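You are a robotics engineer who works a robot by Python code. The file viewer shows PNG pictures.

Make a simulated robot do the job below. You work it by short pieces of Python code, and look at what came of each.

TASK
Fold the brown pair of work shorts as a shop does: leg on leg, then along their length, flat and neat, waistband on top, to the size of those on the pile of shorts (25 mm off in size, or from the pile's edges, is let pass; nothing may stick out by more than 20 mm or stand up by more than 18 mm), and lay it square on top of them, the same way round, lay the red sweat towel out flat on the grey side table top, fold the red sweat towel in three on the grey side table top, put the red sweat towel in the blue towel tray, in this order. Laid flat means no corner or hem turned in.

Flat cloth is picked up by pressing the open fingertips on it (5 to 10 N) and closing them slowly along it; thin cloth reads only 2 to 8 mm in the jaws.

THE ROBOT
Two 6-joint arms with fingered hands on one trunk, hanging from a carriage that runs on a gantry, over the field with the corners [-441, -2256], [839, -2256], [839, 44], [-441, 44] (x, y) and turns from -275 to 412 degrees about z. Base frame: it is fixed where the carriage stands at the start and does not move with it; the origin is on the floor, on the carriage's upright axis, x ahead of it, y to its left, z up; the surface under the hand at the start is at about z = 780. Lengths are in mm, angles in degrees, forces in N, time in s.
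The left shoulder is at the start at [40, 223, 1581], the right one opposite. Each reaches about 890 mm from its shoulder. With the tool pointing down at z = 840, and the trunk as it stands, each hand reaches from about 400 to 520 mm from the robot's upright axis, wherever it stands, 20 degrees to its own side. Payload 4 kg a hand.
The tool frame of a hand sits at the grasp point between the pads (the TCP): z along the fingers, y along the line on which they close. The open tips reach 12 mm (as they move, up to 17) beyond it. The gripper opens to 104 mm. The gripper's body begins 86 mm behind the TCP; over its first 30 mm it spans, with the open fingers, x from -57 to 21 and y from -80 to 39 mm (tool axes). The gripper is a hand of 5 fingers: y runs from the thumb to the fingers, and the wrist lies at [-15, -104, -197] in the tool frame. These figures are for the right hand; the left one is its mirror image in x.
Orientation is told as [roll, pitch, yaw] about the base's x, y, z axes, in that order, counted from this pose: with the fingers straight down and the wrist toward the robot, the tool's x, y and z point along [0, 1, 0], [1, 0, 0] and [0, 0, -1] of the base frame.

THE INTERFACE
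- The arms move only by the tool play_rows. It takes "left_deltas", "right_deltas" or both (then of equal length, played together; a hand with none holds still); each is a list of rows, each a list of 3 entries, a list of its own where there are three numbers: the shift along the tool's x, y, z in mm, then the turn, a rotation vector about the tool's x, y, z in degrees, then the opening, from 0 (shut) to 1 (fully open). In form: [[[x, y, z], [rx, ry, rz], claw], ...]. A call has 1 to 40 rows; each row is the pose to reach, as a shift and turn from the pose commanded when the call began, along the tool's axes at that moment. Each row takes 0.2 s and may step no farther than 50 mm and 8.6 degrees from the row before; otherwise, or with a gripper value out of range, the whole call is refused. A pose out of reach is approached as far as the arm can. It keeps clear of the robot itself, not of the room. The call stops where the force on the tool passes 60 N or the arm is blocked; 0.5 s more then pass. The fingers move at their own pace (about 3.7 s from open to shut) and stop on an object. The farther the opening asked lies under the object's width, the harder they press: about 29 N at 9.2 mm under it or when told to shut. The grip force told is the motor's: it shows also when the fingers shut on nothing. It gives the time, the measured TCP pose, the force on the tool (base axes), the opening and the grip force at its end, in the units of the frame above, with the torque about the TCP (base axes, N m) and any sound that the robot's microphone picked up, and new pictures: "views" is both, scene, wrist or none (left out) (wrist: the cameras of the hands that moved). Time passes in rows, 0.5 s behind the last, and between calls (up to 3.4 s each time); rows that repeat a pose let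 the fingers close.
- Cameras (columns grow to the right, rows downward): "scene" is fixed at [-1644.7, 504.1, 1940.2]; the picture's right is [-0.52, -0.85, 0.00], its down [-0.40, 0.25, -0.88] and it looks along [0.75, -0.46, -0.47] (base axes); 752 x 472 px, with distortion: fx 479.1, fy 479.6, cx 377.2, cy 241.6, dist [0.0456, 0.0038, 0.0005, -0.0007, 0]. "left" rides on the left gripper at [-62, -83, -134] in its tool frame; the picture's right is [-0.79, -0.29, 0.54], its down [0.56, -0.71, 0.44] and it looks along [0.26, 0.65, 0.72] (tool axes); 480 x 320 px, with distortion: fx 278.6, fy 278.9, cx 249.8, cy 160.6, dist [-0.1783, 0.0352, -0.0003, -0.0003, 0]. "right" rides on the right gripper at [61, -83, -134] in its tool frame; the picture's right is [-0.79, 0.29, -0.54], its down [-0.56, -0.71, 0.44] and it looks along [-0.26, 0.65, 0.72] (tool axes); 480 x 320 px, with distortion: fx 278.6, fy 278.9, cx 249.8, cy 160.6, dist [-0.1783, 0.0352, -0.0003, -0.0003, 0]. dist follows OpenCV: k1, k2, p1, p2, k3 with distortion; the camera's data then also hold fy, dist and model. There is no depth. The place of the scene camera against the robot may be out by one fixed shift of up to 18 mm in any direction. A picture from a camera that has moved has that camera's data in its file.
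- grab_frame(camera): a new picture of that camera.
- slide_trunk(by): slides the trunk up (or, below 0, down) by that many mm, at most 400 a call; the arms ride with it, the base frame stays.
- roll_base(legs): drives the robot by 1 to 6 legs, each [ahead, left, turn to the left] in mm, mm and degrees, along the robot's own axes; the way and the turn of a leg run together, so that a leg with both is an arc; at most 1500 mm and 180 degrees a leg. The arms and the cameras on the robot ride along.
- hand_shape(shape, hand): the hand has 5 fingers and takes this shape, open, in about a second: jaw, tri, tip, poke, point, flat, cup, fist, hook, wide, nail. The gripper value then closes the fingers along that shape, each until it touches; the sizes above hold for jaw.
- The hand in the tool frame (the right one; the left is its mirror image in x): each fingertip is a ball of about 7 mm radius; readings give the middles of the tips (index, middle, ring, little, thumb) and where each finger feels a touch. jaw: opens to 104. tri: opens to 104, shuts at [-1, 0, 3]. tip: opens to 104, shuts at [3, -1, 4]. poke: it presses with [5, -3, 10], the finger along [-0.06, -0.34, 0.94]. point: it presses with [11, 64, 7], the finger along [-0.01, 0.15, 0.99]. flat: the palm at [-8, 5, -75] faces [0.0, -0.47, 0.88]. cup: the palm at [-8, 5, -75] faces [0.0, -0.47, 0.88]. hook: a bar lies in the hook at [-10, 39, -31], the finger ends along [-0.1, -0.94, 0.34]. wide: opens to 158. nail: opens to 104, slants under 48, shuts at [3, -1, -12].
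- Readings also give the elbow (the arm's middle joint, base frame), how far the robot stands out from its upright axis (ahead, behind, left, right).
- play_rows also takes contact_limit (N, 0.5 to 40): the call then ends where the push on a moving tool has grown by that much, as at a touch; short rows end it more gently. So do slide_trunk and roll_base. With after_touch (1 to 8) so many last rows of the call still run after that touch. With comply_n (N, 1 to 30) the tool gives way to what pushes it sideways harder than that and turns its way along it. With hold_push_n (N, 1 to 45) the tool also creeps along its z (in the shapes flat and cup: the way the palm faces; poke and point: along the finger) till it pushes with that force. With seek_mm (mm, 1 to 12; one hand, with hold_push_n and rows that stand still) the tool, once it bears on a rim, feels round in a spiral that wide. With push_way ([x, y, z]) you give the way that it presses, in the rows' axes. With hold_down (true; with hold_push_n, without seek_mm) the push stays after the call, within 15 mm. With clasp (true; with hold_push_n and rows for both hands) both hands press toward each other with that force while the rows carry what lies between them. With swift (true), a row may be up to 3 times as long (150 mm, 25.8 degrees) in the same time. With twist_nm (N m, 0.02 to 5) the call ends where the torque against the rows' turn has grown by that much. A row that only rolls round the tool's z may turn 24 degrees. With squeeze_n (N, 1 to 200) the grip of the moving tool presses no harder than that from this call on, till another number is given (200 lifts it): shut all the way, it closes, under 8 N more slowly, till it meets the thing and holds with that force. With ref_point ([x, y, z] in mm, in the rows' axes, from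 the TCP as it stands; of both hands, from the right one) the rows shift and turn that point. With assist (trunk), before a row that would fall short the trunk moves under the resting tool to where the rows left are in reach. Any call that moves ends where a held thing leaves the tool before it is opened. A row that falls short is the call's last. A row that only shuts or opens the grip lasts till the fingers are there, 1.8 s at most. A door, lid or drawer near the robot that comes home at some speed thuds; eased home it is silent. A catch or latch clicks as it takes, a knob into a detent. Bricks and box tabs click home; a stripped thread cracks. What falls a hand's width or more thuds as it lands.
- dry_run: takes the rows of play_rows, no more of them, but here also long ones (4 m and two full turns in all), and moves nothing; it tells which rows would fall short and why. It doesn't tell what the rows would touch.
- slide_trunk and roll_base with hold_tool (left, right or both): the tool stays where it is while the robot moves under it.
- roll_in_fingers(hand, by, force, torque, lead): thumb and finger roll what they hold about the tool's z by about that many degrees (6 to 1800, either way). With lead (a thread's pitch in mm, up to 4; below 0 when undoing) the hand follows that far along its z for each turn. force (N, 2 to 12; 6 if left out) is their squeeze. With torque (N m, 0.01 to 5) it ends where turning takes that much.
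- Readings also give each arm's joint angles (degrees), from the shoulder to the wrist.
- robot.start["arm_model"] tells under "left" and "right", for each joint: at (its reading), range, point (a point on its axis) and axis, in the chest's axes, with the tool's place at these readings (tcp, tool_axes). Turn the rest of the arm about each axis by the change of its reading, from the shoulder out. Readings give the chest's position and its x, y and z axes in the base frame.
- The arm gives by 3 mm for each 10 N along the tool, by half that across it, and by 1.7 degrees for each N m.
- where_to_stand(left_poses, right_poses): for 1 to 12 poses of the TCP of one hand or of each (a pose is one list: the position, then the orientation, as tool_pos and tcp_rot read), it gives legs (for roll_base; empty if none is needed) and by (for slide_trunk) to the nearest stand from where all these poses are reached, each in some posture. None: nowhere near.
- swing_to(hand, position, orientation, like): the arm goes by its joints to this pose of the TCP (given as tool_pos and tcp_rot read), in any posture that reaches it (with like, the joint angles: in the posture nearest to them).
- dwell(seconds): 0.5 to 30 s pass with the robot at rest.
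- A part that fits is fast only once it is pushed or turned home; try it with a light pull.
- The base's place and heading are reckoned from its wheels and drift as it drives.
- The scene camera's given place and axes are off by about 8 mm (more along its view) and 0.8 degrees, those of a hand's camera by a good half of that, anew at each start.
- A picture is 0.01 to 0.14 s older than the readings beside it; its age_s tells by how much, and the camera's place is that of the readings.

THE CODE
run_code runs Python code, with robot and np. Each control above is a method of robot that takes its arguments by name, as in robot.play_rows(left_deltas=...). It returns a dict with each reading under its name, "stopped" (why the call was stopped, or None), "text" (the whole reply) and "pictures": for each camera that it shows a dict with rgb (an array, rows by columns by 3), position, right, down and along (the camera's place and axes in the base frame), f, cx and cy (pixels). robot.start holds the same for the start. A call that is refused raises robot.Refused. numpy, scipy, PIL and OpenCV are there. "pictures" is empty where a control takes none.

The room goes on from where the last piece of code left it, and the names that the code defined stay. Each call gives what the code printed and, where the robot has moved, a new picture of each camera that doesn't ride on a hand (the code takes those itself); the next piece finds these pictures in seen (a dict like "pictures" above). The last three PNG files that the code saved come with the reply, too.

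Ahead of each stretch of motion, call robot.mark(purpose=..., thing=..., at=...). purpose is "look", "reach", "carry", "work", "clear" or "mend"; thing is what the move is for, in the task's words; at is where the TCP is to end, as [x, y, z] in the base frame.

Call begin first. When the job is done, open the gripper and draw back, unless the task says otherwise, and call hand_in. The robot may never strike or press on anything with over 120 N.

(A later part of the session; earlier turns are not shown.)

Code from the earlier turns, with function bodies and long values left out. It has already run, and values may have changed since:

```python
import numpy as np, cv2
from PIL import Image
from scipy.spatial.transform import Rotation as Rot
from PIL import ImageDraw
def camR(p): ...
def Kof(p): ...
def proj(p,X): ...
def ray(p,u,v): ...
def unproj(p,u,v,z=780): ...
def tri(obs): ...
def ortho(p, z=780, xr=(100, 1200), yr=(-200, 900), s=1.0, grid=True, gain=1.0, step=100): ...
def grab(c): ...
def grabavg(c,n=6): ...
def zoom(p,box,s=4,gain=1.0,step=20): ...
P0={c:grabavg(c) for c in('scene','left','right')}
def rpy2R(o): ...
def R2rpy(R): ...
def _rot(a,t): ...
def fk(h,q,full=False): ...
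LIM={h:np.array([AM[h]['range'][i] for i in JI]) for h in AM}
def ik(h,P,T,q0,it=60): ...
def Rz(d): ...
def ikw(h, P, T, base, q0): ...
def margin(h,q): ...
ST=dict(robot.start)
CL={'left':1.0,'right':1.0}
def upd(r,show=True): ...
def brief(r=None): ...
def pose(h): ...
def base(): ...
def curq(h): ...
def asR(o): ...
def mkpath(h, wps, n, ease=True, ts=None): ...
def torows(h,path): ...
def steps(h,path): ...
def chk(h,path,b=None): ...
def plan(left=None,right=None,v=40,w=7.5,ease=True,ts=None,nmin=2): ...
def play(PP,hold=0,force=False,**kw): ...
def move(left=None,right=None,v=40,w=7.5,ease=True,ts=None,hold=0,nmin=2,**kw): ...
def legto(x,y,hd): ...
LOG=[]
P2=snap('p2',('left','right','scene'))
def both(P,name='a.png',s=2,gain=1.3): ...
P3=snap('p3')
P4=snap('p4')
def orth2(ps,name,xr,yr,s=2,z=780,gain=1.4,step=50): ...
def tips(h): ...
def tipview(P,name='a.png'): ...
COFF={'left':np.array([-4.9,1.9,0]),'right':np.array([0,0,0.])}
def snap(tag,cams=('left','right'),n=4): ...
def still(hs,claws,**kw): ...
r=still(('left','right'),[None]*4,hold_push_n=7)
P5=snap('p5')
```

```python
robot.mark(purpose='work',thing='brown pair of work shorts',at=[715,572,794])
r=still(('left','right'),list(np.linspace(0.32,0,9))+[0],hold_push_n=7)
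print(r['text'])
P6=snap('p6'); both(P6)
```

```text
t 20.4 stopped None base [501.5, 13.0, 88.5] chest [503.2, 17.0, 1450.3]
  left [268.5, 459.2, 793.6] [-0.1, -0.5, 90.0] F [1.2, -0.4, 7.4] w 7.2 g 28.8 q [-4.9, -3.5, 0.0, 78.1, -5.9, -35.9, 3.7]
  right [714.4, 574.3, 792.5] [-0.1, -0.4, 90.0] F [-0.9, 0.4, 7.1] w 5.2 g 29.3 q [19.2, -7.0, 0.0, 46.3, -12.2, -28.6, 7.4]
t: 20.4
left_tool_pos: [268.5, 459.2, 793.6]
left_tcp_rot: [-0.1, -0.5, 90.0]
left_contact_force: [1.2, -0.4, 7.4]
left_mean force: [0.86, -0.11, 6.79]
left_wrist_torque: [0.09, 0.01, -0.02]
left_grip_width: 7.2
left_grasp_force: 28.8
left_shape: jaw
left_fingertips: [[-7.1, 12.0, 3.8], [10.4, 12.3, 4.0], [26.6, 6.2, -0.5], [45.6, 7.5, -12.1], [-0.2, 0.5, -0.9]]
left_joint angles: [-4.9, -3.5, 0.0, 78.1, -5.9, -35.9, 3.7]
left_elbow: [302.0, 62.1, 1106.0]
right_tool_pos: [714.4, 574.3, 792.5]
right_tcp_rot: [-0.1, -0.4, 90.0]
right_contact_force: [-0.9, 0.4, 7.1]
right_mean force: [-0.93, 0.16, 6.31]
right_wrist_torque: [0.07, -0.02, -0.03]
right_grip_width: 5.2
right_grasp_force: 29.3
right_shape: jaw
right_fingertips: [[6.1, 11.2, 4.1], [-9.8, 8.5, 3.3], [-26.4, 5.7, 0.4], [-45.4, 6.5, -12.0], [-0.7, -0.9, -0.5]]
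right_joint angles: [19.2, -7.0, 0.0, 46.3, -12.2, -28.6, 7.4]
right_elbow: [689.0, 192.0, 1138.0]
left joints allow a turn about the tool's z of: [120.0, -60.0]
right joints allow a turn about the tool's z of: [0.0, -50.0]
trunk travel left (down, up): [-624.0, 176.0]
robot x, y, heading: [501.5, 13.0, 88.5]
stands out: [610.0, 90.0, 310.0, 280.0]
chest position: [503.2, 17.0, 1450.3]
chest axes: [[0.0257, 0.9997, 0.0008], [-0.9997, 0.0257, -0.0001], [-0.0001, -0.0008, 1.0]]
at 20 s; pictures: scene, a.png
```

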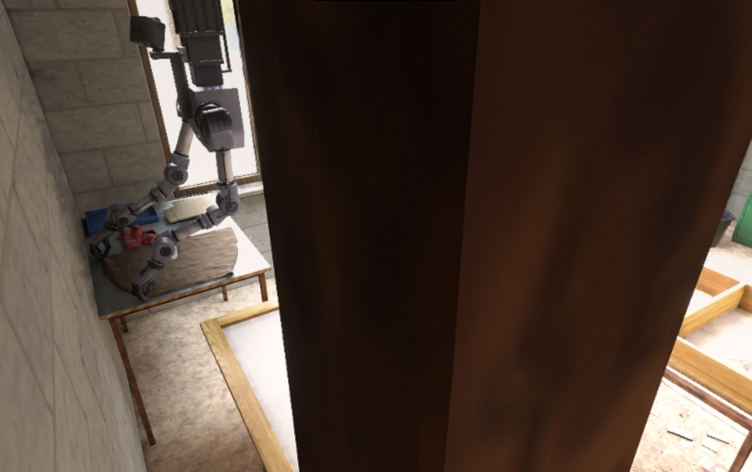

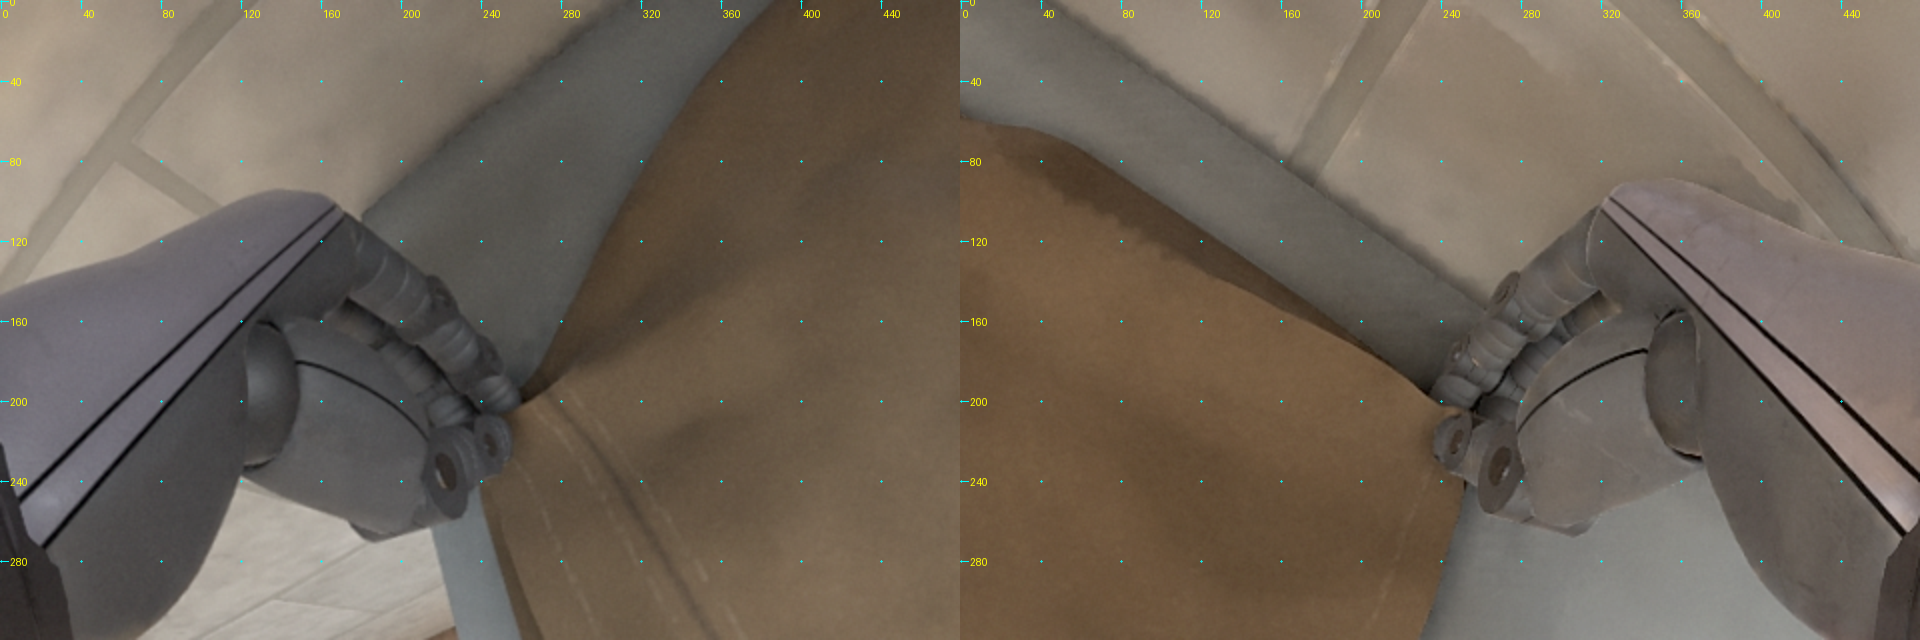

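```python
S6=snap('s6',('scene',),6)['scene']
orth2([P0['scene'],S6],'b.png',(200,850),(-120,650),s=1.2,gain=1.1,step=100)
def arc(h,x,y0,R,angs,pitch,z0=794):
    return [([x,y0+R*np.cos(np.radians(a)),z0+0.93*R*np.sin(np.radians(a))],[0,pt,90],0) for a,pt in zip(angs,pitch)]
YC=293
robot.mark(purpose='work',thing='brown pair of work shorts',at=[715,455,1000])
angs=[12,25,40,55]; pit=[0,0,-3,-6]
r=move(left=arc('left',268,YC,463-YC,angs,pit),right=arc('right',715,YC,577-YC,angs,pit),v=28,ts=angs)
P7=snap('p7',('left','right','scene')); both(P7)
zoom(P7['scene'],(70,130,290,330),5,1.4,0).save('c.png')
```

```text
t 22.7 stopped None base [501.5, 13.0, 88.5] chest [503.2, 16.3, 1450.3]
  left [267.9, 418.6, 895.5] [0.0, -2.9, 90.1] F [0.6, 0.0, -0.7] w 2.8 g 29.3 q [-16.1, -5.7, 0.0, 107.0, -5.5, -51.0, -0.1]
  right [715.4, 520.2, 944.5] [0.2, -1.7, 90.0] F [-0.9, 0.0, -0.5] w 3.6 g 28.9 q [3.5, -11.6, 0.0, 96.7, -9.6, -61.4, -3.1]
at 23 s; pictures: scene, b.png, a.png, c.png
```

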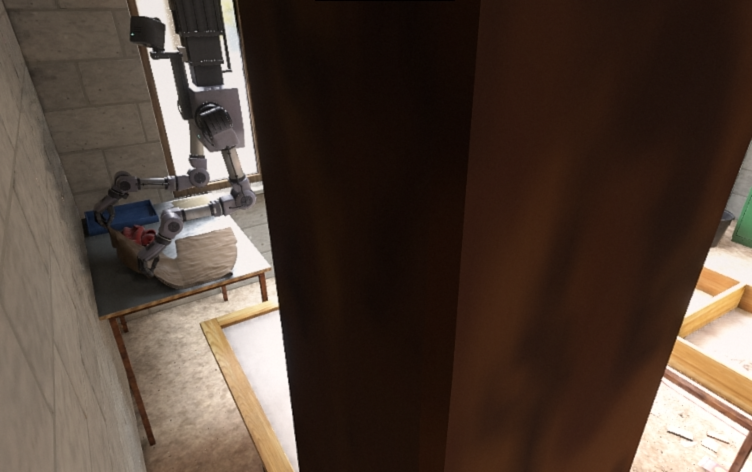

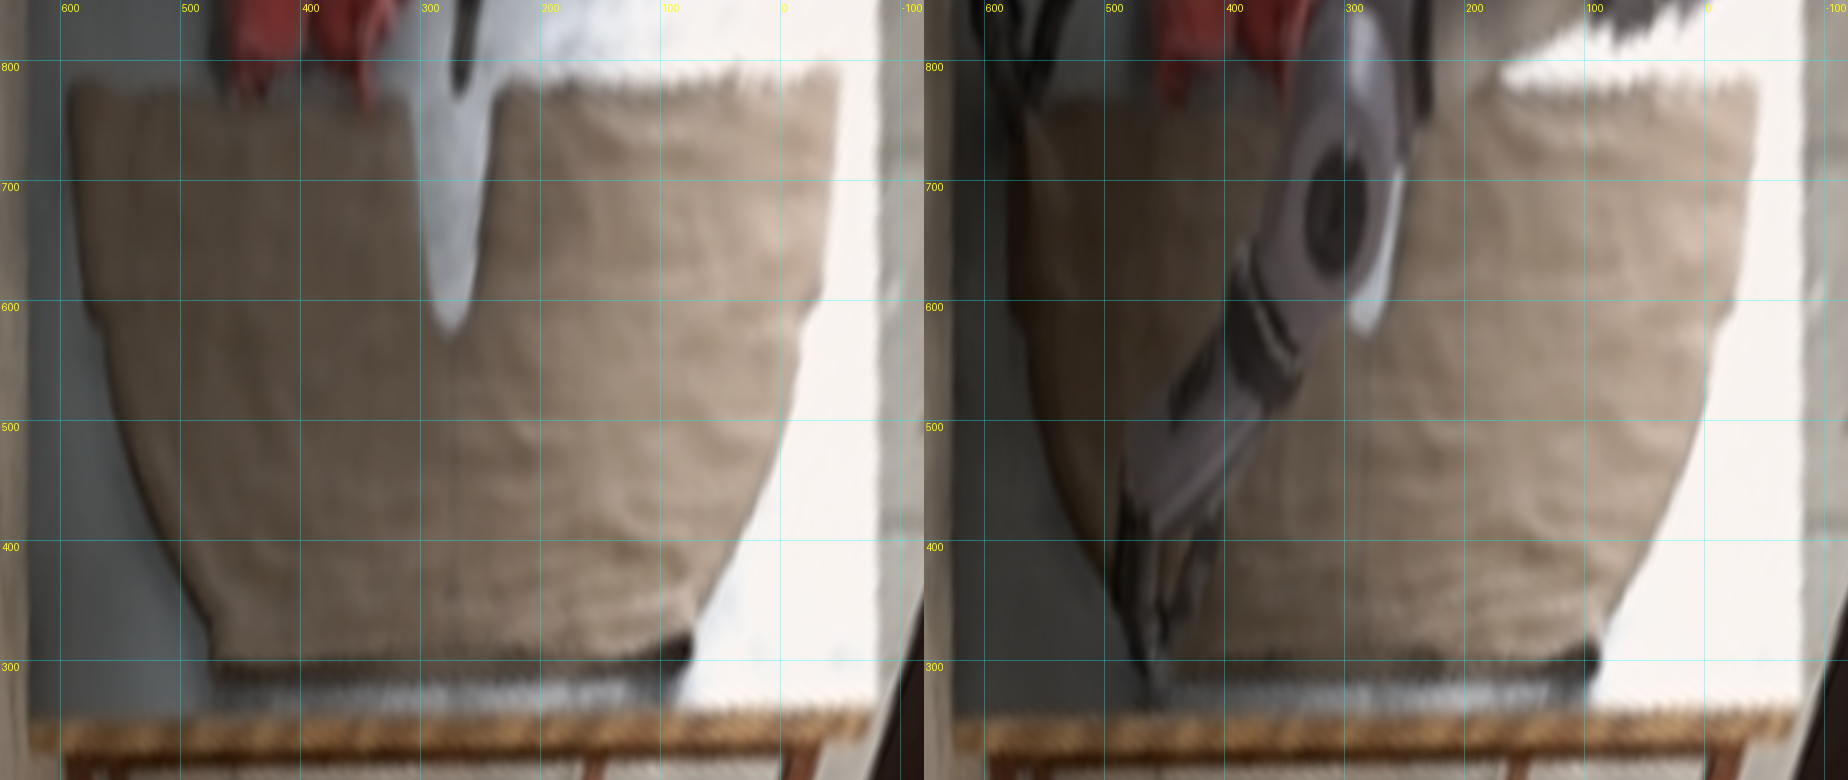

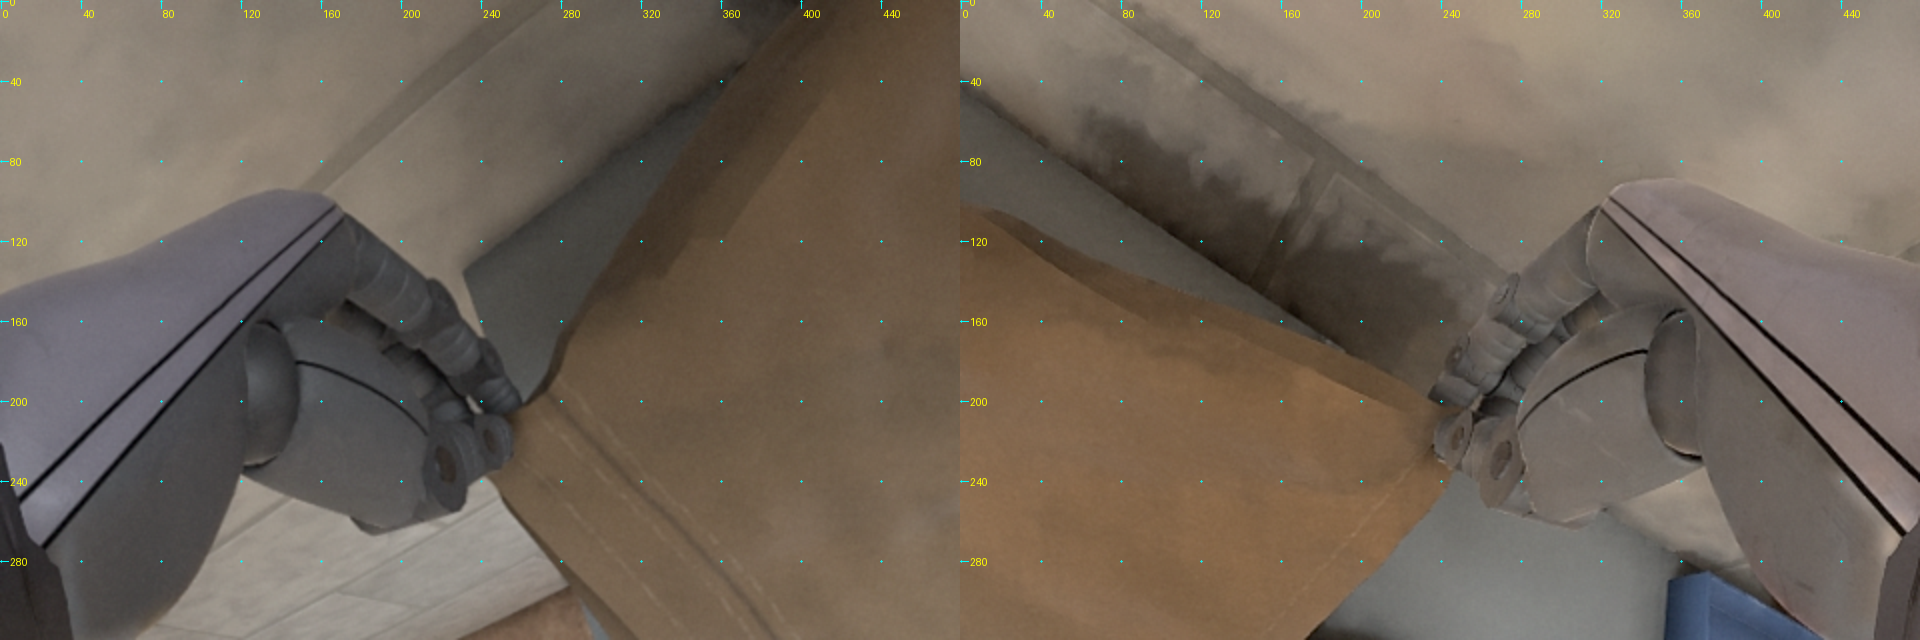

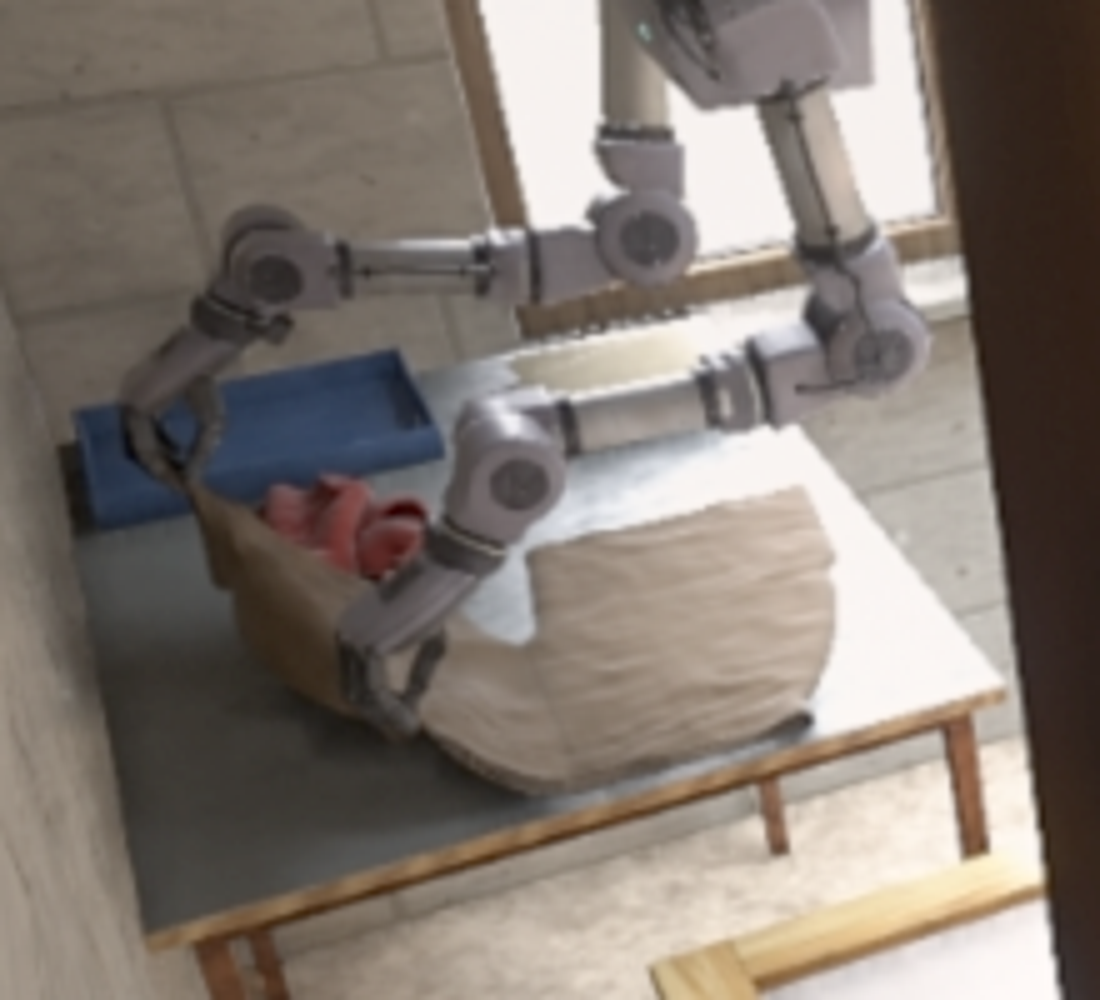

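```python
print(r['text'])
print({k:v for k,v in r.items() if k not in('text','pictures') and not k.startswith(('left_','right_'))})
im=Image.new('RGB',(1600,800))
for i,h in enumerate(('left','right')): im.paste(zoom(P7[h],(190,150,310,270),6.6,1.8,0),(800*i,0))
im.save('a.png')
```

```text
t: 22.7
left_tool_pos: [267.9, 418.6, 895.5]
left_tcp_rot: [0.0, -2.9, 90.1]
left_contact_force: [0.6, 0.0, -0.7]
left_wrist_torque: [0.01, -0.05, -0.04]
left_grip_width: 2.8
left_grasp_force: 29.3
left_shape: jaw
left_fingertips: [[-7.1, 13.4, 4.1], [9.9, 10.5, 3.6], [25.8, 4.1, -0.1], [44.7, 5.8, -11.7], [0.0, 1.2, -0.5]]
left_joint angles: [-16.1, -5.7, 0.0, 107.0, -5.5, -51.0, -0.1]
left_elbow: [314.0, -5.0, 1113.0]
right_tool_pos: [715.4, 520.2, 944.5]
right_tcp_rot: [0.2, -1.7, 90.0]
right_contact_force: [-0.9, 0.0, -0.5]
right_wrist_torque: [-0.02, -0.05, -0.02]
right_grip_width: 3.6
right_grasp_force: 28.9
right_shape: jaw
right_fingertips: [[6.1, 11.2, 4.1], [-9.8, 8.5, 3.3], [-25.4, 4.2, 0.0], [-43.5, 5.6, -11.8], [-0.2, -0.1, 0.0]]
right_joint angles: [3.5, -11.6, 0.0, 96.7, -9.6, -61.4, -3.1]
right_elbow: [659.0, 103.0, 1116.0]
right hand out of reach, approached as far as the arm can: row 9 (row 9: the arm would meet the robot's body; short by 26.0 mm and 1.0 degrees)
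left joints allow a turn about the tool's z of: [130.0, -10.0]
right joints allow a turn about the tool's z of: [0.0, -180.0]
trunk travel left (down, up): [-624.0, 176.0]
robot x, y, heading: [501.5, 13.0, 88.5]
stands out: [560.0, 90.0, 310.0, 290.0]
chest position: [503.2, 16.3, 1450.3]
chest axes: [[0.0258, 0.9997, -0.0001], [-0.9997, 0.0258, 0.0], [0.0, 0.0001, 1.0]]
{'stopped': None, 't': 22.7, 'right hand out of reach, approached as far as the arm can': "row 9 (row 9: the arm would meet the robot's body; short by 26.0 mm and 1.0 degrees)", "left joints allow a turn about the tool's z of": [130.0, -10.0], "right joints allow a turn about the tool's z of": [0.0, -180.0], 'trunk travel left (down, up)': [-624.0, 176.0], 'robot x, y, heading': [501.5, 13.0, 88.5], 'stands out': [560.0, 90.0, 310.0, 290.0], 'chest position': [503.2, 16.3, 1450.3], 'chest axes': [[0.0258, 0.9997, -0.0001], [-0.9997, 0.0258, 0.0], [0.0, 0.0001, 1.0]]}
at 23 s; pictures: a.png
```

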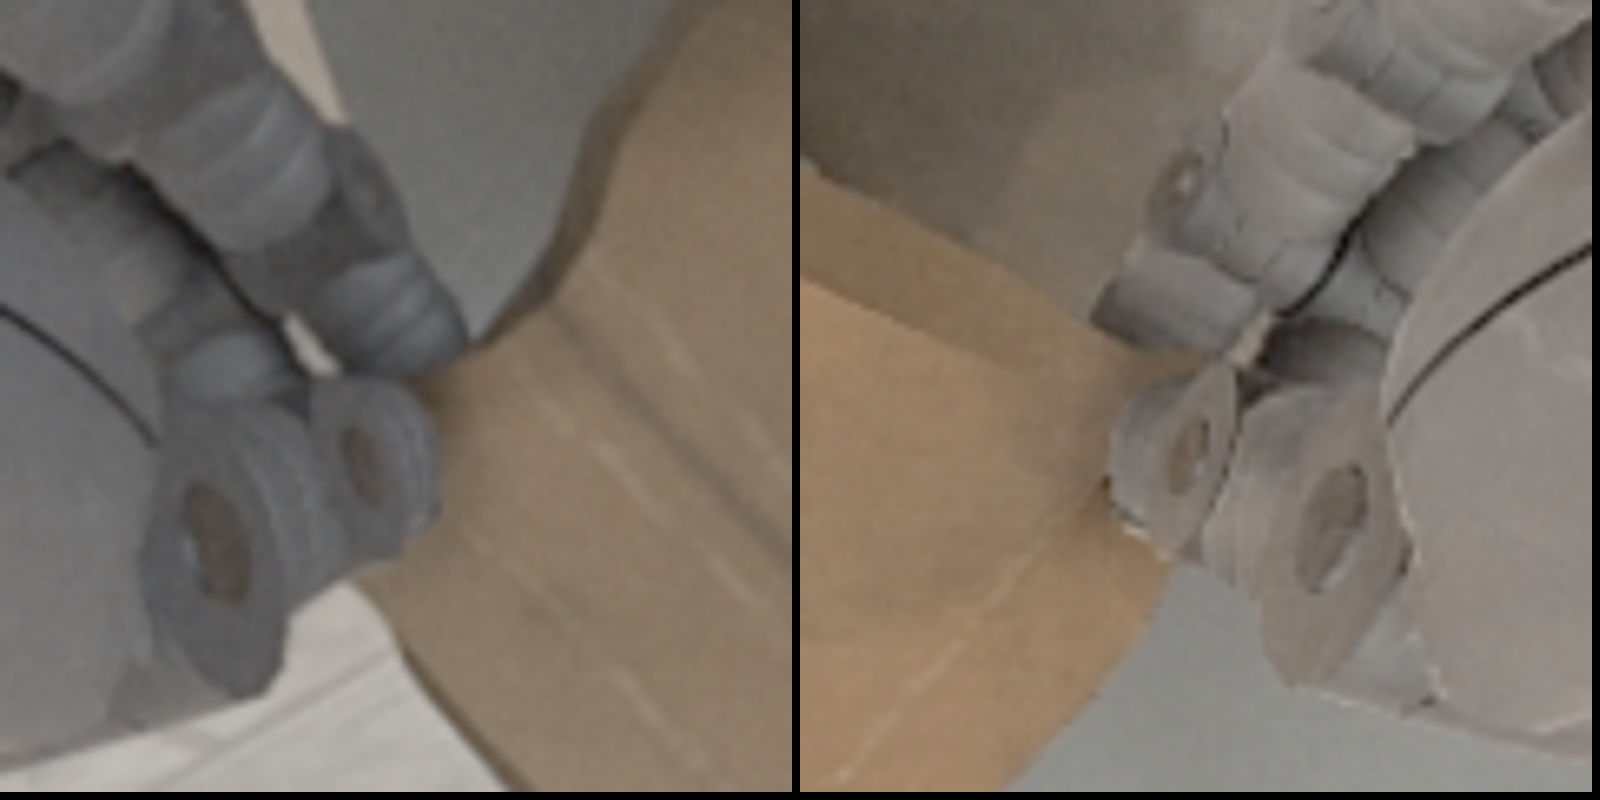

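```python
def brief(r=None):
    r=r or ST
    print('t',r.get('t'),'stopped',r.get('stopped'),'base',ST['robot x, y, heading'],'chest',ST['chest position'])
    for h in('left','right'):
        print(' ',h,ST[h+'_tool_pos'],ST[h+'_tcp_rot'],'F',ST[h+'_contact_force'],'w',ST[h+'_grip_width'],'g',ST[h+'_grasp_force'],'q',ST[h+'_joint angles'])
    for k,v in r.items():
        if k not in robot.start and 'allow a turn' not in k and 'mean force' not in k: print('  !!',k,v)
r=upd(robot.roll_base(legs=[legto(501.5,-150,88.5)],hold_tool='both'))
PP=plan(left=[([268,400,918],[0,-8,90],0),([268,378,935],[0,-14,90],0)],right=[([715,478,992],[0,-8,90],0),([715,430,1028],[0,-14,90],0)],v=28)
d=robot.dry_run(**{h+'_deltas':torows(h,PP[h]) for h in PP}); print(d)
```

```text
t 27.1 stopped None base [498.5, -148.4, 88.6] chest [501.5, -150.4, 1450.3]
  left [267.8, 418.7, 895.2] [0.0, -2.8, 90.1] F [0.7, -0.1, -0.9] w 2.0 g 28.4 q [11.7, -3.3, 0.0, 77.4, -5.2, -49.3, 3.0]
  right [715.3, 520.4, 944.7] [0.1, -1.8, 90.0] F [-0.7, -0.1, -0.9] w 3.6 g 29.4 q [33.9, -7.3, 0.0, 52.5, -8.4, -47.9, 4.0]
{'stopped': None, 'text': "right hand would fall short: row 6 (row 6: the arm would meet the robot's body; short by 14.0 mm and 1.0 degrees; the last pose is in reach with the trunk moved by 50.0 mm; with assist the robot looks for a place from which the rows are in reach)\nleft fingertips at the last pose, as now bent (base frame): [[275.0, 392.0, 933.0], [258.0, 388.0, 934.0], [242.0, 382.0, 936.0], [224.0, 380.0, 948.0], [268.0, 379.0, 935.0]]\nright fingertips at the last pose, as now bent (base frame): [[709.0, 442.0, 1027.0], [725.0, 438.0, 1027.0], [741.0, 434.0, 1029.0], [759.0, 432.0, 1041.0], [715.0, 430.0, 1028.0]]", 'right hand would fall short': "row 6 (row 6: the arm would meet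 the robot's body; short by 14.0 mm and 1.0 degrees; the last pose is in reach with the trunk moved by 50.0 mm; with assist the robot looks for a place from which the rows are in reach)", 'left fingertips at the last pose, as now bent (base frame)': [[275.0, 392.0, 933.0], [258.0, 388.0, 934.0], [242.0, 382.0, 936.0], [224.0, 380.0, 948.0], [268.0, 379.0, 935.0]], 'right fingertips at the last pose, as now bent (base frame)': [[709.0, 442.0, 1027.0], [725.0, 438.0, 1027.0], [741.0, 434.0, 1029.0], [759.0, 432.0, 1041.0], [715.0, 430.0, 1028.0]], 'pictures': {}}
at 27 s; pictures: scene
```

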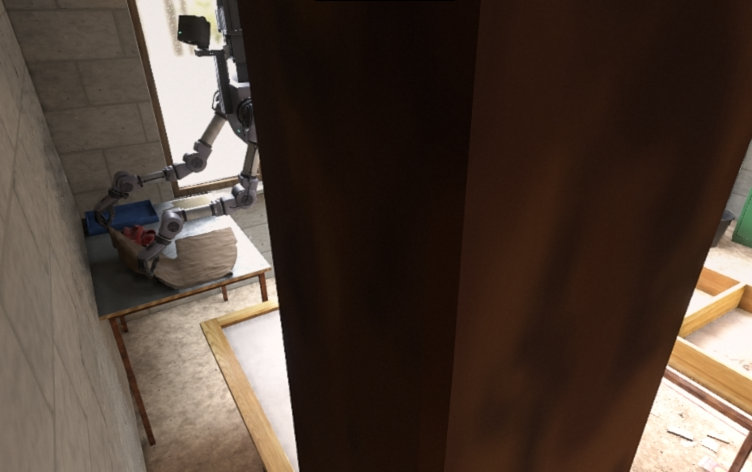

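```python
def dry(PP):
    d=robot.dry_run(**{h+'_deltas':torows(h,PP[h]) for h in PP})
    return [k+': '+str(v) for k,v in d.items() if 'short' in k]
def play(PP,hold=0,force=False,**kw):
    bad=dry(PP)
    if bad and not force: raise Exception(str(bad)+str({h:chk(h,PP[h]) for h in PP}))
    a={h+'_deltas':torows(h,PP[h]+[PP[h][-1]]*hold) for h in PP}
    r=robot.play_rows(**a,**kw)
    for h in PP: CL[h]=PP[h][-1][2]
    return upd(r)
robot.mark(purpose='work',thing='brown pair of work shorts',at=[715,280,1028])
r=move(left=[([268,400,918],[0,-8,88],0),([268,378,935],[0,-14,85],0)],right=[([715,478,992],[0,-8,97],0),([715,430,1028],[0,-14,103],0)],v=28)
r=upd(robot.roll_base(legs=[legto(498.5,-295,88.6)]))
P8=snap('p8',('left','right','scene')); both(P8)
zoom(P8['scene'],(70,130,290,330),5,1.4,0).save('c.png')
```

```text
t 29.1 stopped None base [498.5, -148.5, 88.6] chest [501.5, -150.5, 1450.3]
  left [268.3, 378.0, 935.0] [-0.1, -14.0, 85.3] F [0.8, 0.4, -0.2] w 1.6 g 29.3 q [-1.1, -2.5, 0.0, 96.5, 1.4, -44.6, -5.0]
  right [714.5, 430.2, 1028.3] [0.0, -13.9, 103.1] F [-0.4, 0.1, -1.3] w 3.6 g 29.2 q [12.4, -6.0, 0.0, 99.2, 7.3, -62.4, -16.4]
t 30.8 stopped None base [497.8, -296.1, 88.6] chest [498.8, -296.0, 1450.3]
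  left [264.5, 231.9, 934.7] [-0.1, -13.9, 85.4] F [0.5, 0.6, -0.6] w 1.6 g 28.9 q [-1.1, -2.5, 0.0, 96.6, 1.4, -44.7, -5.0]
  right [711.0, 284.5, 1027.8] [0.1, -13.8, 103.1] F [-0.7, -0.1, -1.1] w 3.6 g 29.5 q [12.4, -6.0, 0.0, 99.2, 7.3, -62.5, -16.3]
at 32 s; pictures: scene, a.png, c.png
```

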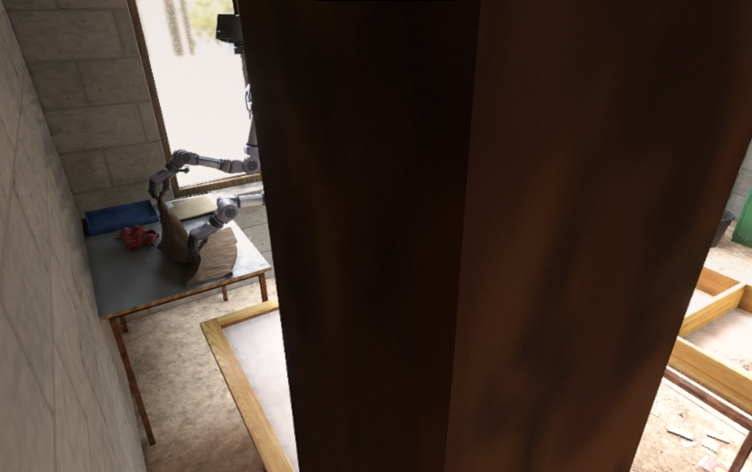

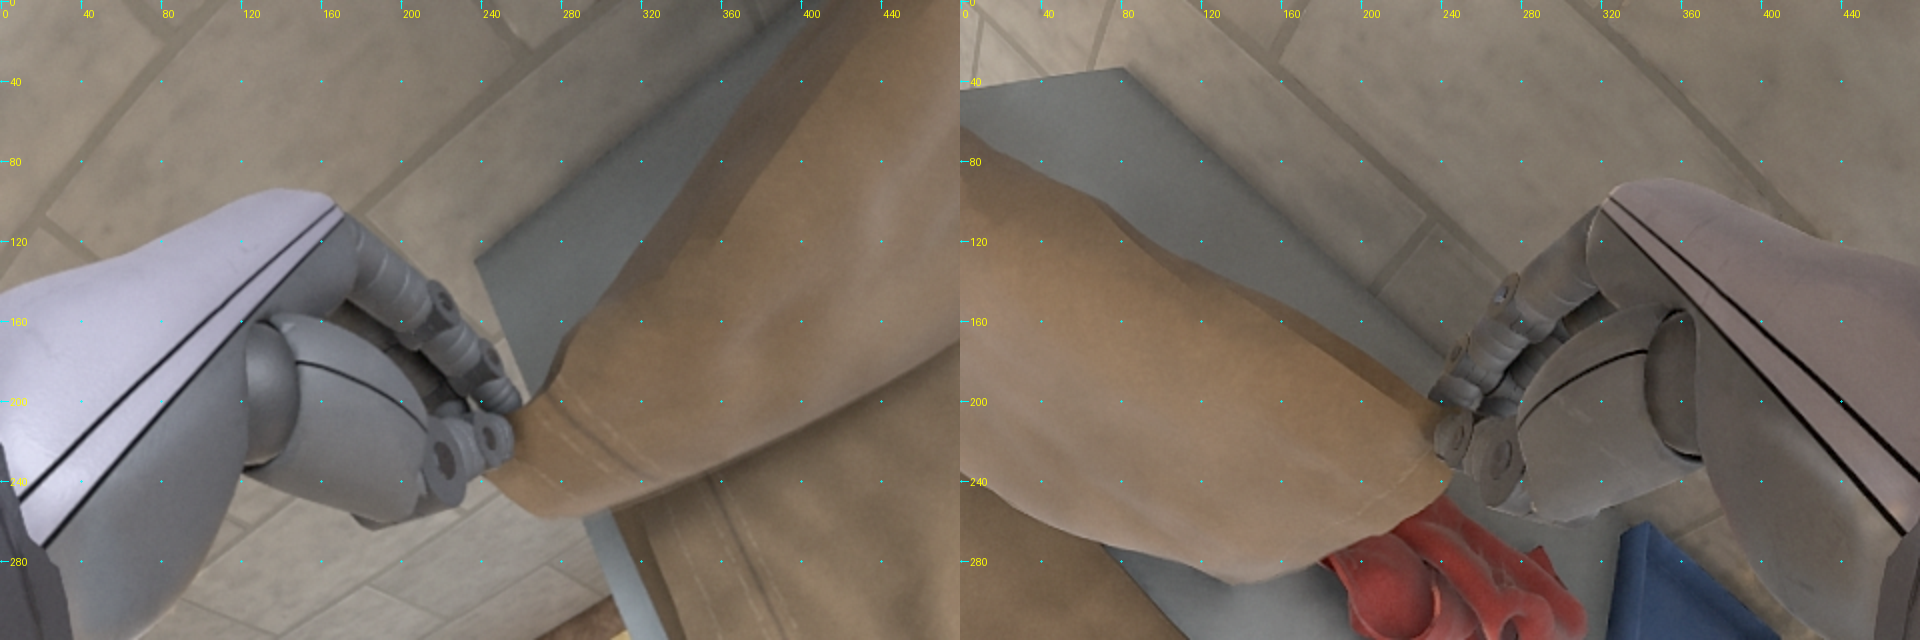

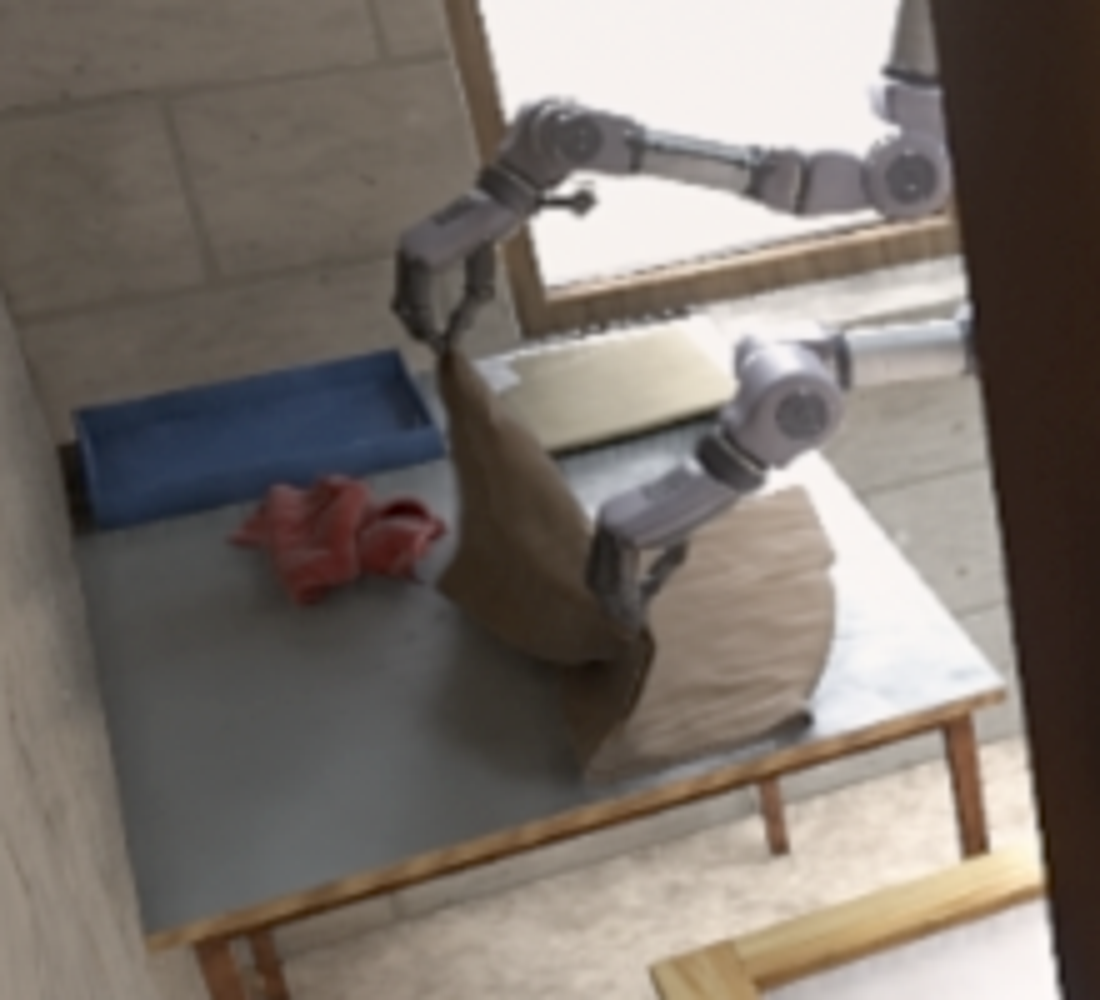

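```python
robot.mark(purpose='work',thing='brown pair of work shorts',at=[716,130,975])
r=move(left=[([265,205,918],[0,-34,87],0),([265,183,893],[0,-55,88],0)],right=[([714,205,1018],[0,-40,100],0),([717,130,975],[0,-65,97],0)],v=28,w=6)
P9=snap('p9',('left','right','scene')); both(P9)
zoom(P9['scene'],(70,130,290,330),5,1.4,0).save('c.png')
```

```text
Traceback (most recent call last):
  File "code17", line 3, in <module>
    r=move(left=[([265,205,918],[0,-34,87],0),([265,183,893],[0,-55,88],0)],right=[([714,205,1018],[0,-40,100],0),([717,130,975],[0,-65,97],0)],v=28,w=6)
  File "code7", line 64, in move
    return play(plan(left,right,v,w,ease,ts,nmin),hold,**kw)
  File "code16", line 7, in play
    if bad and not force: raise Exception(str(bad)+str({h:chk(h,PP[h]) for h in PP}))
                          ^^^^^^^^^^^^^^^^^^^^^^^^^^^^^^^^^^^^^^^^^^^^^^^^^^^^^^^^^^^
Exception: ["left hand would fall short: row 9, 10, 11, 12 (row 9: the arm can't take that pose from this posture; short by 6.0 mm and 3.0 degrees; another posture of the arm reaches the last pose; with assist the robot looks for a place from which the rows are in reach)", "right hand would fall short: row 9, 10, 11, 12 (row 9: the arm can't take that pose from this posture; short by 7.0 mm and 2.0 degrees; another posture of the arm reaches the last pose; with assist the robot looks for a place from which the rows are in reach)"]{'left': (20, np.float64(40.3)), 'right': (17, np.float64(49.5))}
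at 32 s; pictures: scene
```

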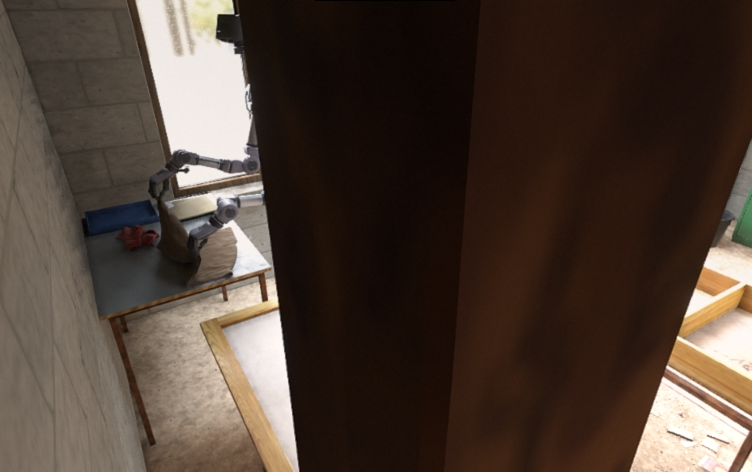

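```python
b=base()
for h,P,pt in[('left',[265,205,918],-34),('left',[265,192,905],-45),('left',[265,183,893],-55),('right',[714,205,1018],-40),('right',[716,165,995],-52),('right',[717,130,975],-65),('right',[717,15,815],-35),('left',[268,135,815],-35),('right',[717,15,830],-60),('left',[268,135,850],-50)]:
    for yaw in(78,83,88,93,98,103):
        q0=curq(h).copy(); q0[3]=0; q0[5]=0; q0[4]=10 if pt<-50 or P[2]<860 else -15
        q,e=ikw(h,P,rpy2R([0,pt,yaw]),b,q0); print(h,P,pt,yaw,q,round(e,1))
```

```text
left [265, 205, 918] -34 78 [-11.7   3.6  97.8  36.  -18.  -34.5] 0.0
left [265, 205, 918] -34 83 [-11.9  -0.2  96.2  21.8 -14.4 -23.1] 0.0
left [265, 205, 918] -34 88 [-11.8  -3.5  92.4   0.7  -9.6  -4.5] 0.0
left [265, 205, 918] -34 93 [-11.5  -4.7  86.9 -29.8  -6.5  26.5] 9.8
left [265, 205, 918] -34 98 [ -11.8    2.9   80.3 -101.6   -8.7  107.7] 0.0
left [265, 205, 918] -34 103 [-11.4  -0.4  79.8 -98.4 -13.8 103.1] 0.0
left [265, 192, 905] -45 78 [ -13.6   15.7   91.5  126.9  -10.8 -113.1] 0.1
left [265, 192, 905] -45 83 [ -14.7   12.1   94.8  115.5   -4.7 -104.4] 3.0
left [265, 192, 905] -45 88 [-13.3  -3.1  82.2  -3.9  13.    0.6] 0.0
left [265, 192, 905] -45 93 [-14.2  -4.6  90.   30.3   7.6 -34.1] 0.1
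left [265, 192, 905] -45 98 [-15.3  -0.6  96.2  83.7   9.3 -82.9] 0.1
left [265, 192, 905] -45 103 [-14.9  -3.2  95.9  84.   14.  -85. ] 0.0
left [265, 183, 893] -55 78 [ -9.6   2.1  64.6 -16.4  38.6  15.4] 0.0
left [265, 183, 893] -55 83 [-10.6  -0.3  67.4  -9.8  35.6   7.9] 0.0
left [265, 183, 893] -55 88 [-11.3  -2.7  70.1  -2.3  33.1  -0.7] 0.2
left [265, 183, 893] -55 93 [-11.6  -5.   72.4   6.1  31.7 -10.2] 0.0
left [265, 183, 893] -55 98 [-11.7  -7.2  74.4  14.8  31.2 -20.1] 0.0
left [265, 183, 893] -55 103 [-11.5  -9.1  75.9  23.3  31.9 -29.6] 0.0
right [714, 205, 1018] -40 78 [-13.4 -13.5  96.6 -68.5 -10.7  56.8] 0.1
right [714, 205, 1018] -40 83 [-13.2 -16.9 103.9 -23.2 -13.2   6.9] 0.1
right [714, 205, 1018] -40 88 [-13.3 -14.4 108.6  -1.5 -18.2 -12.8] 0.2
right [714, 205, 1018] -40 93 [-13.2 -10.5 111.1  11.4 -22.1 -22.1] 0.2
right [714, 205, 1018] -40 98 [-13.   -6.1 112.5  21.7 -25.2 -28.2] 0.0
right [714, 205, 1018] -40 103 [-12.5  -1.6 113.2  31.1 -27.9 -33. ] 0.0
right [716, 165, 995] -52 78 [-21.4 -16.6 107.9  38.2   6.6 -53.5] 3.0
right [716, 165, 995] -52 83 [-20.6 -15.6 101.9   1.5   8.4 -16.1] 0.2
right [716, 165, 995] -52 88 [-20.3 -11.6  98.1 -16.5  11.4   5.2] 0.1
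right [716, 165, 995] -52 93 [-20.   -7.3  95.5 -28.   14.5  20.2] 0.0
right [716, 165, 995] -52 98 [-19.4  -3.   93.3 -35.9  17.8  31.5] 0.0
right [716, 165, 995] -52 103 [-18.6   0.9  91.3 -41.5  21.6  40.1] 0.0
right [717, 130, 975] -65 78 [-21.8 -15.3  88.4   2.7  37.  -17. ] 0.0
right [717, 130, 975] -65 83 [-22.  -12.5  87.7  -2.6  36.7  -9.4] 0.0
right [717, 130, 975] -65 88 [-21.9  -9.5  86.6  -7.8  37.2  -1.8] 0.0
right [717, 130, 975] -65 93 [-21.5  -6.5  85.3 -12.7  38.4   5.5] 0.0
right [717, 130, 975] -65 98 [-20.9  -3.5  83.7 -17.3  40.2  12.4] 0.0
right [717, 130, 975] -65 103 [-20.   -0.5  81.8 -21.5  42.5  18.8] 0.0
right [717, 15, 815] -35 78 [-30.  -12.4  85.9  23.1  19.1 -30.9] 0.0
right [717, 15, 815] -35 83 [-29.8 -10.6  83.2   9.3  19.5 -17.4] 0.0
right [717, 15, 815] -35 88 [-29.5  -8.4  80.5  -3.1  21.   -5.1] 0.0
right [717, 15, 815] -35 93 [-29.1  -5.8  78.  -13.5  23.2   5.4] 0.0
right [717, 15, 815] -35 98 [-28.6  -3.1  75.8 -22.2  25.8  14.2] 0.0
right [717, 15, 815] -35 103 [-27.9  -0.4  73.7 -29.5  28.8  21.5] 0.0
left [268, 135, 815] -35 78 [-13.1   1.7  64.7 -27.3  22.8  23.8] 0.1
left [268, 135, 815] -35 83 [-13.9  -0.9  67.9 -16.7  18.6  13.3] 0.0
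left [268, 135, 815] -35 88 [-14.6  -3.3  72.1  -1.5  14.5  -2.1] 0.0
left [268, 135, 815] -35 93 [-15.5  -4.8  78.6  25.6  10.2 -28.7] 0.0
left [268, 135, 815] -35 98 [-16.5  -2.7  85.3  69.    9.6 -68.5] 0.1
left [268, 135, 815] -35 103 [-16.3  -3.7  85.6  77.6  14.1 -76.5] 0.0
right [717, 15, 830] -60 78 [-19.8 -10.4  54.1   6.3  64.3 -13.3] 0.0
right [717, 15, 830] -60 83 [-20.1  -8.4  53.5   1.9  64.1  -9. ] 0.0
right [717, 15, 830] -60 88 [-20.   -6.4  52.6  -2.6  64.3  -4.7] 0.0
right [717, 15, 830] -60 93 [-19.6  -4.4  51.3  -6.9  65.2  -0.5] 0.0
right [717, 15, 830] -60 98 [-18.9  -2.3  49.6 -11.3  66.5   3.6] 0.1
right [717, 15, 830] -60 103 [-17.9  -0.3  47.6 -15.5  68.2   7.4] 0.1
left [268, 135, 850] -50 78 [-13.5   1.5  62.2 -16.3  39.7  13.6] 0.1
left [268, 135, 850] -50 83 [-14.4  -0.8  64.9  -9.6  36.8   6.6] 0.0
left [268, 135, 850] -50 88 [-15.   -3.2  67.4  -2.2  34.6  -1.3] 0.0
left [268, 135, 850] -50 93 [-15.4  -5.4  69.7   5.9  33.2 -10. ] 0.0
left [268, 135, 850] -50 98 [-15.5  -7.4  71.6  14.4  32.7 -19. ] 0.1
left [268, 135, 850] -50 103 [-15.3  -9.3  73.1  22.7  33.3 -27.8] 0.0
at 32 s; pictures: none, as the robot has not moved
```

```python
from scipy.optimize import least_squares
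def fkw(h,q,b):
    P,T=fk(h,q); Rb=Rz(b[2]); return Rb@P+[b[0],b[1],b[3]],Rb@T
def softpath(h,path,b=None,abmin=-9.0,wq=(0.3,0.3,0.3,6,0.6,3),wr=250,q0=None):
    # follow positions exactly, orientation softly; keep the wrist calm and the arm off the trunk
    b=b or base(); q=curq(h) if q0 is None else q0; out=[]; qs=[]
    p0,r0=pose(h); P0_,T0_=fkw(h,curq(h),base()); dP=p0-P0_
    for P,T,c in path:
        def f(x):
            p,t=fkw(h,x,b)
            return np.r_[10*(p+dP-P),wr*Rot.from_matrix(T@t.T).as_rotvec(),np.array(wq)*(x-q),30*max(0,abmin-x[1])]
        q=least_squares(f,np.clip(q,LIM[h][:,0]+1.01,LIM[h][:,1]-1.01),bounds=(LIM[h][:,0]+1,LIM[h][:,1]-1)).x
        p,t=fkw(h,q,b); out.append((p+dP,t,c)); qs.append(q)
    return out,np.array(qs)
PP=plan(left=[([265,205,918],[0,-34,88],0),([265,183,893],[0,-55,88],0)],right=[([714,205,1018],[0,-40,95],0),([717,130,975],[0,-65,92],0)],v=26,w=5.5)
SP={}
for h in PP:
    SP[h],qs=softpath(h,PP[h],abmin=-9.5)
    for (p,t,c),q in zip(SP[h],qs): print(h,p,R2rpy(t),q)
    print(steps(h,SP[h]))
print(dry(SP))
```

```text
left [264.6 229.9 933.8] [ -0.  -15.2  85.5] [ -2.   -2.6  96.8   1.4 -42.7  -5. ]
left [264.6 227.  932.4] [ -0.  -17.2  85.8] [ -3.4  -2.7  97.    1.4 -39.5  -5. ]
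left [264.7 223.3 930.5] [ -0.  -19.8  86.1] [ -5.1  -2.8  97.1   1.4 -35.3  -5. ]
left [264.8 219.  928. ] [ -0.  -22.9  86.5] [ -7.   -2.9  96.7   1.4 -30.   -5. ]
left [264.9 214.3 925. ] [  0.  -26.4  86.9] [ -8.8  -3.1  95.9   1.4 -23.8  -5. ]
left [265.  209.4 921.5] [  0.  -30.2  87.4] [-10.5  -3.3  94.5   1.4 -16.9  -5. ]
left [265.  204.6 917.6] [ -0.  -34.1  87.9] [-11.9  -3.5  92.5   1.4  -9.5  -5. ]
left [265.  200.  913.5] [  0.1 -38.1  88.4] [-12.8  -3.6  89.9   1.4  -1.9  -5.1]
left [265.  195.7 909.2] [  0.2 -41.9  88.7] [-13.3  -3.7  86.7   1.3   5.5  -5.2]
left [265.  191.9 905. ] [  0.3 -45.5  89. ] [-13.4  -3.8  83.2   1.2  12.7  -5.1]
left [265.  188.7 901. ] [  0.3 -48.6  89.2] [-13.1  -3.8  79.6   1.   19.1  -4.8]
left [265.  186.2 897.6] [  0.3 -51.3  89.3] [-12.6  -3.7  76.2   0.7  24.7  -4.5]
left [265.  184.3 894.9] [  0.3 -53.4  89.3] [-12.   -3.6  73.3   0.4  29.2  -4. ]
left [265. 183. 893.] [  0.3 -54.8  89.2] [-11.5  -3.4  71.1   0.1  32.3  -3.6]
(np.float64(6.183739032331293), np.float64(3.993555971789416))
right [ 711.2  279.5 1027.7] [ -0.  -15.4 102.6] [ 10.6  -6.2 100.8   7.3 -60.6 -16.3]
right [ 711.5  272.1 1027.5] [ -0.2 -17.8 101.9] [  8.   -6.5 102.9   7.3 -57.7 -16.4]
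right [ 711.8  262.5 1026.9] [ -0.3 -21.  100.8] [  4.7  -6.9 105.2   7.3 -53.5 -16.6]
right [ 712.2  250.9 1025.7] [ -0.4 -24.7  99.5] [  0.8  -7.5 107.5   7.4 -48.  -17. ]
right [ 712.7  237.6 1023.9] [ -0.5 -28.8  97.9] [ -3.5  -8.3 109.3   7.6 -41.4 -17.6]
right [ 713.3  223.3 1021.5] [ -0.4 -33.2  95.8] [ -7.8  -9.4 110.6   7.8 -33.9 -18.4]
right [ 714.1  208.4 1018.7] [  1.  -36.1  93.6] [-11.4  -9.7 111.8   9.7 -28.6 -19. ]
right [ 714.9  193.3 1014.7] [  2.4 -38.6  91.7] [-14.8  -9.7 112.7  12.3 -23.6 -20.4]
right [ 715.7  178.8 1008.2] [  3.4 -40.5  90. ] [-17.7  -9.8 113.   15.3 -19.1 -22.5]
right [ 716.3  165.3 1000.4] [  4.2 -41.8  88.6] [-20.3  -9.8 113.1  18.5 -15.4 -25.1]
right [716.9 153.3 992.4] [  4.7 -42.7  87.4] [-22.3  -9.8 113.   21.7 -12.3 -27.9]
right [717.3 143.3 985.1] [  4.9 -43.2  86.5] [-23.9  -9.8 112.8  24.9 -10.  -30.8]
right [717.6 135.5 979.3] [  4.9 -43.6  85.8] [-25.1  -9.8 112.7  27.8  -8.2 -33.7]
right [717.8 130.3 975.2] [  4.7 -44.   85.5] [-25.9  -9.8 112.6  30.6  -6.9 -36.5]
(np.float64(15.916014994916079), np.float64(4.801680474975532))
[]
at 33 s; pictures: scene
```

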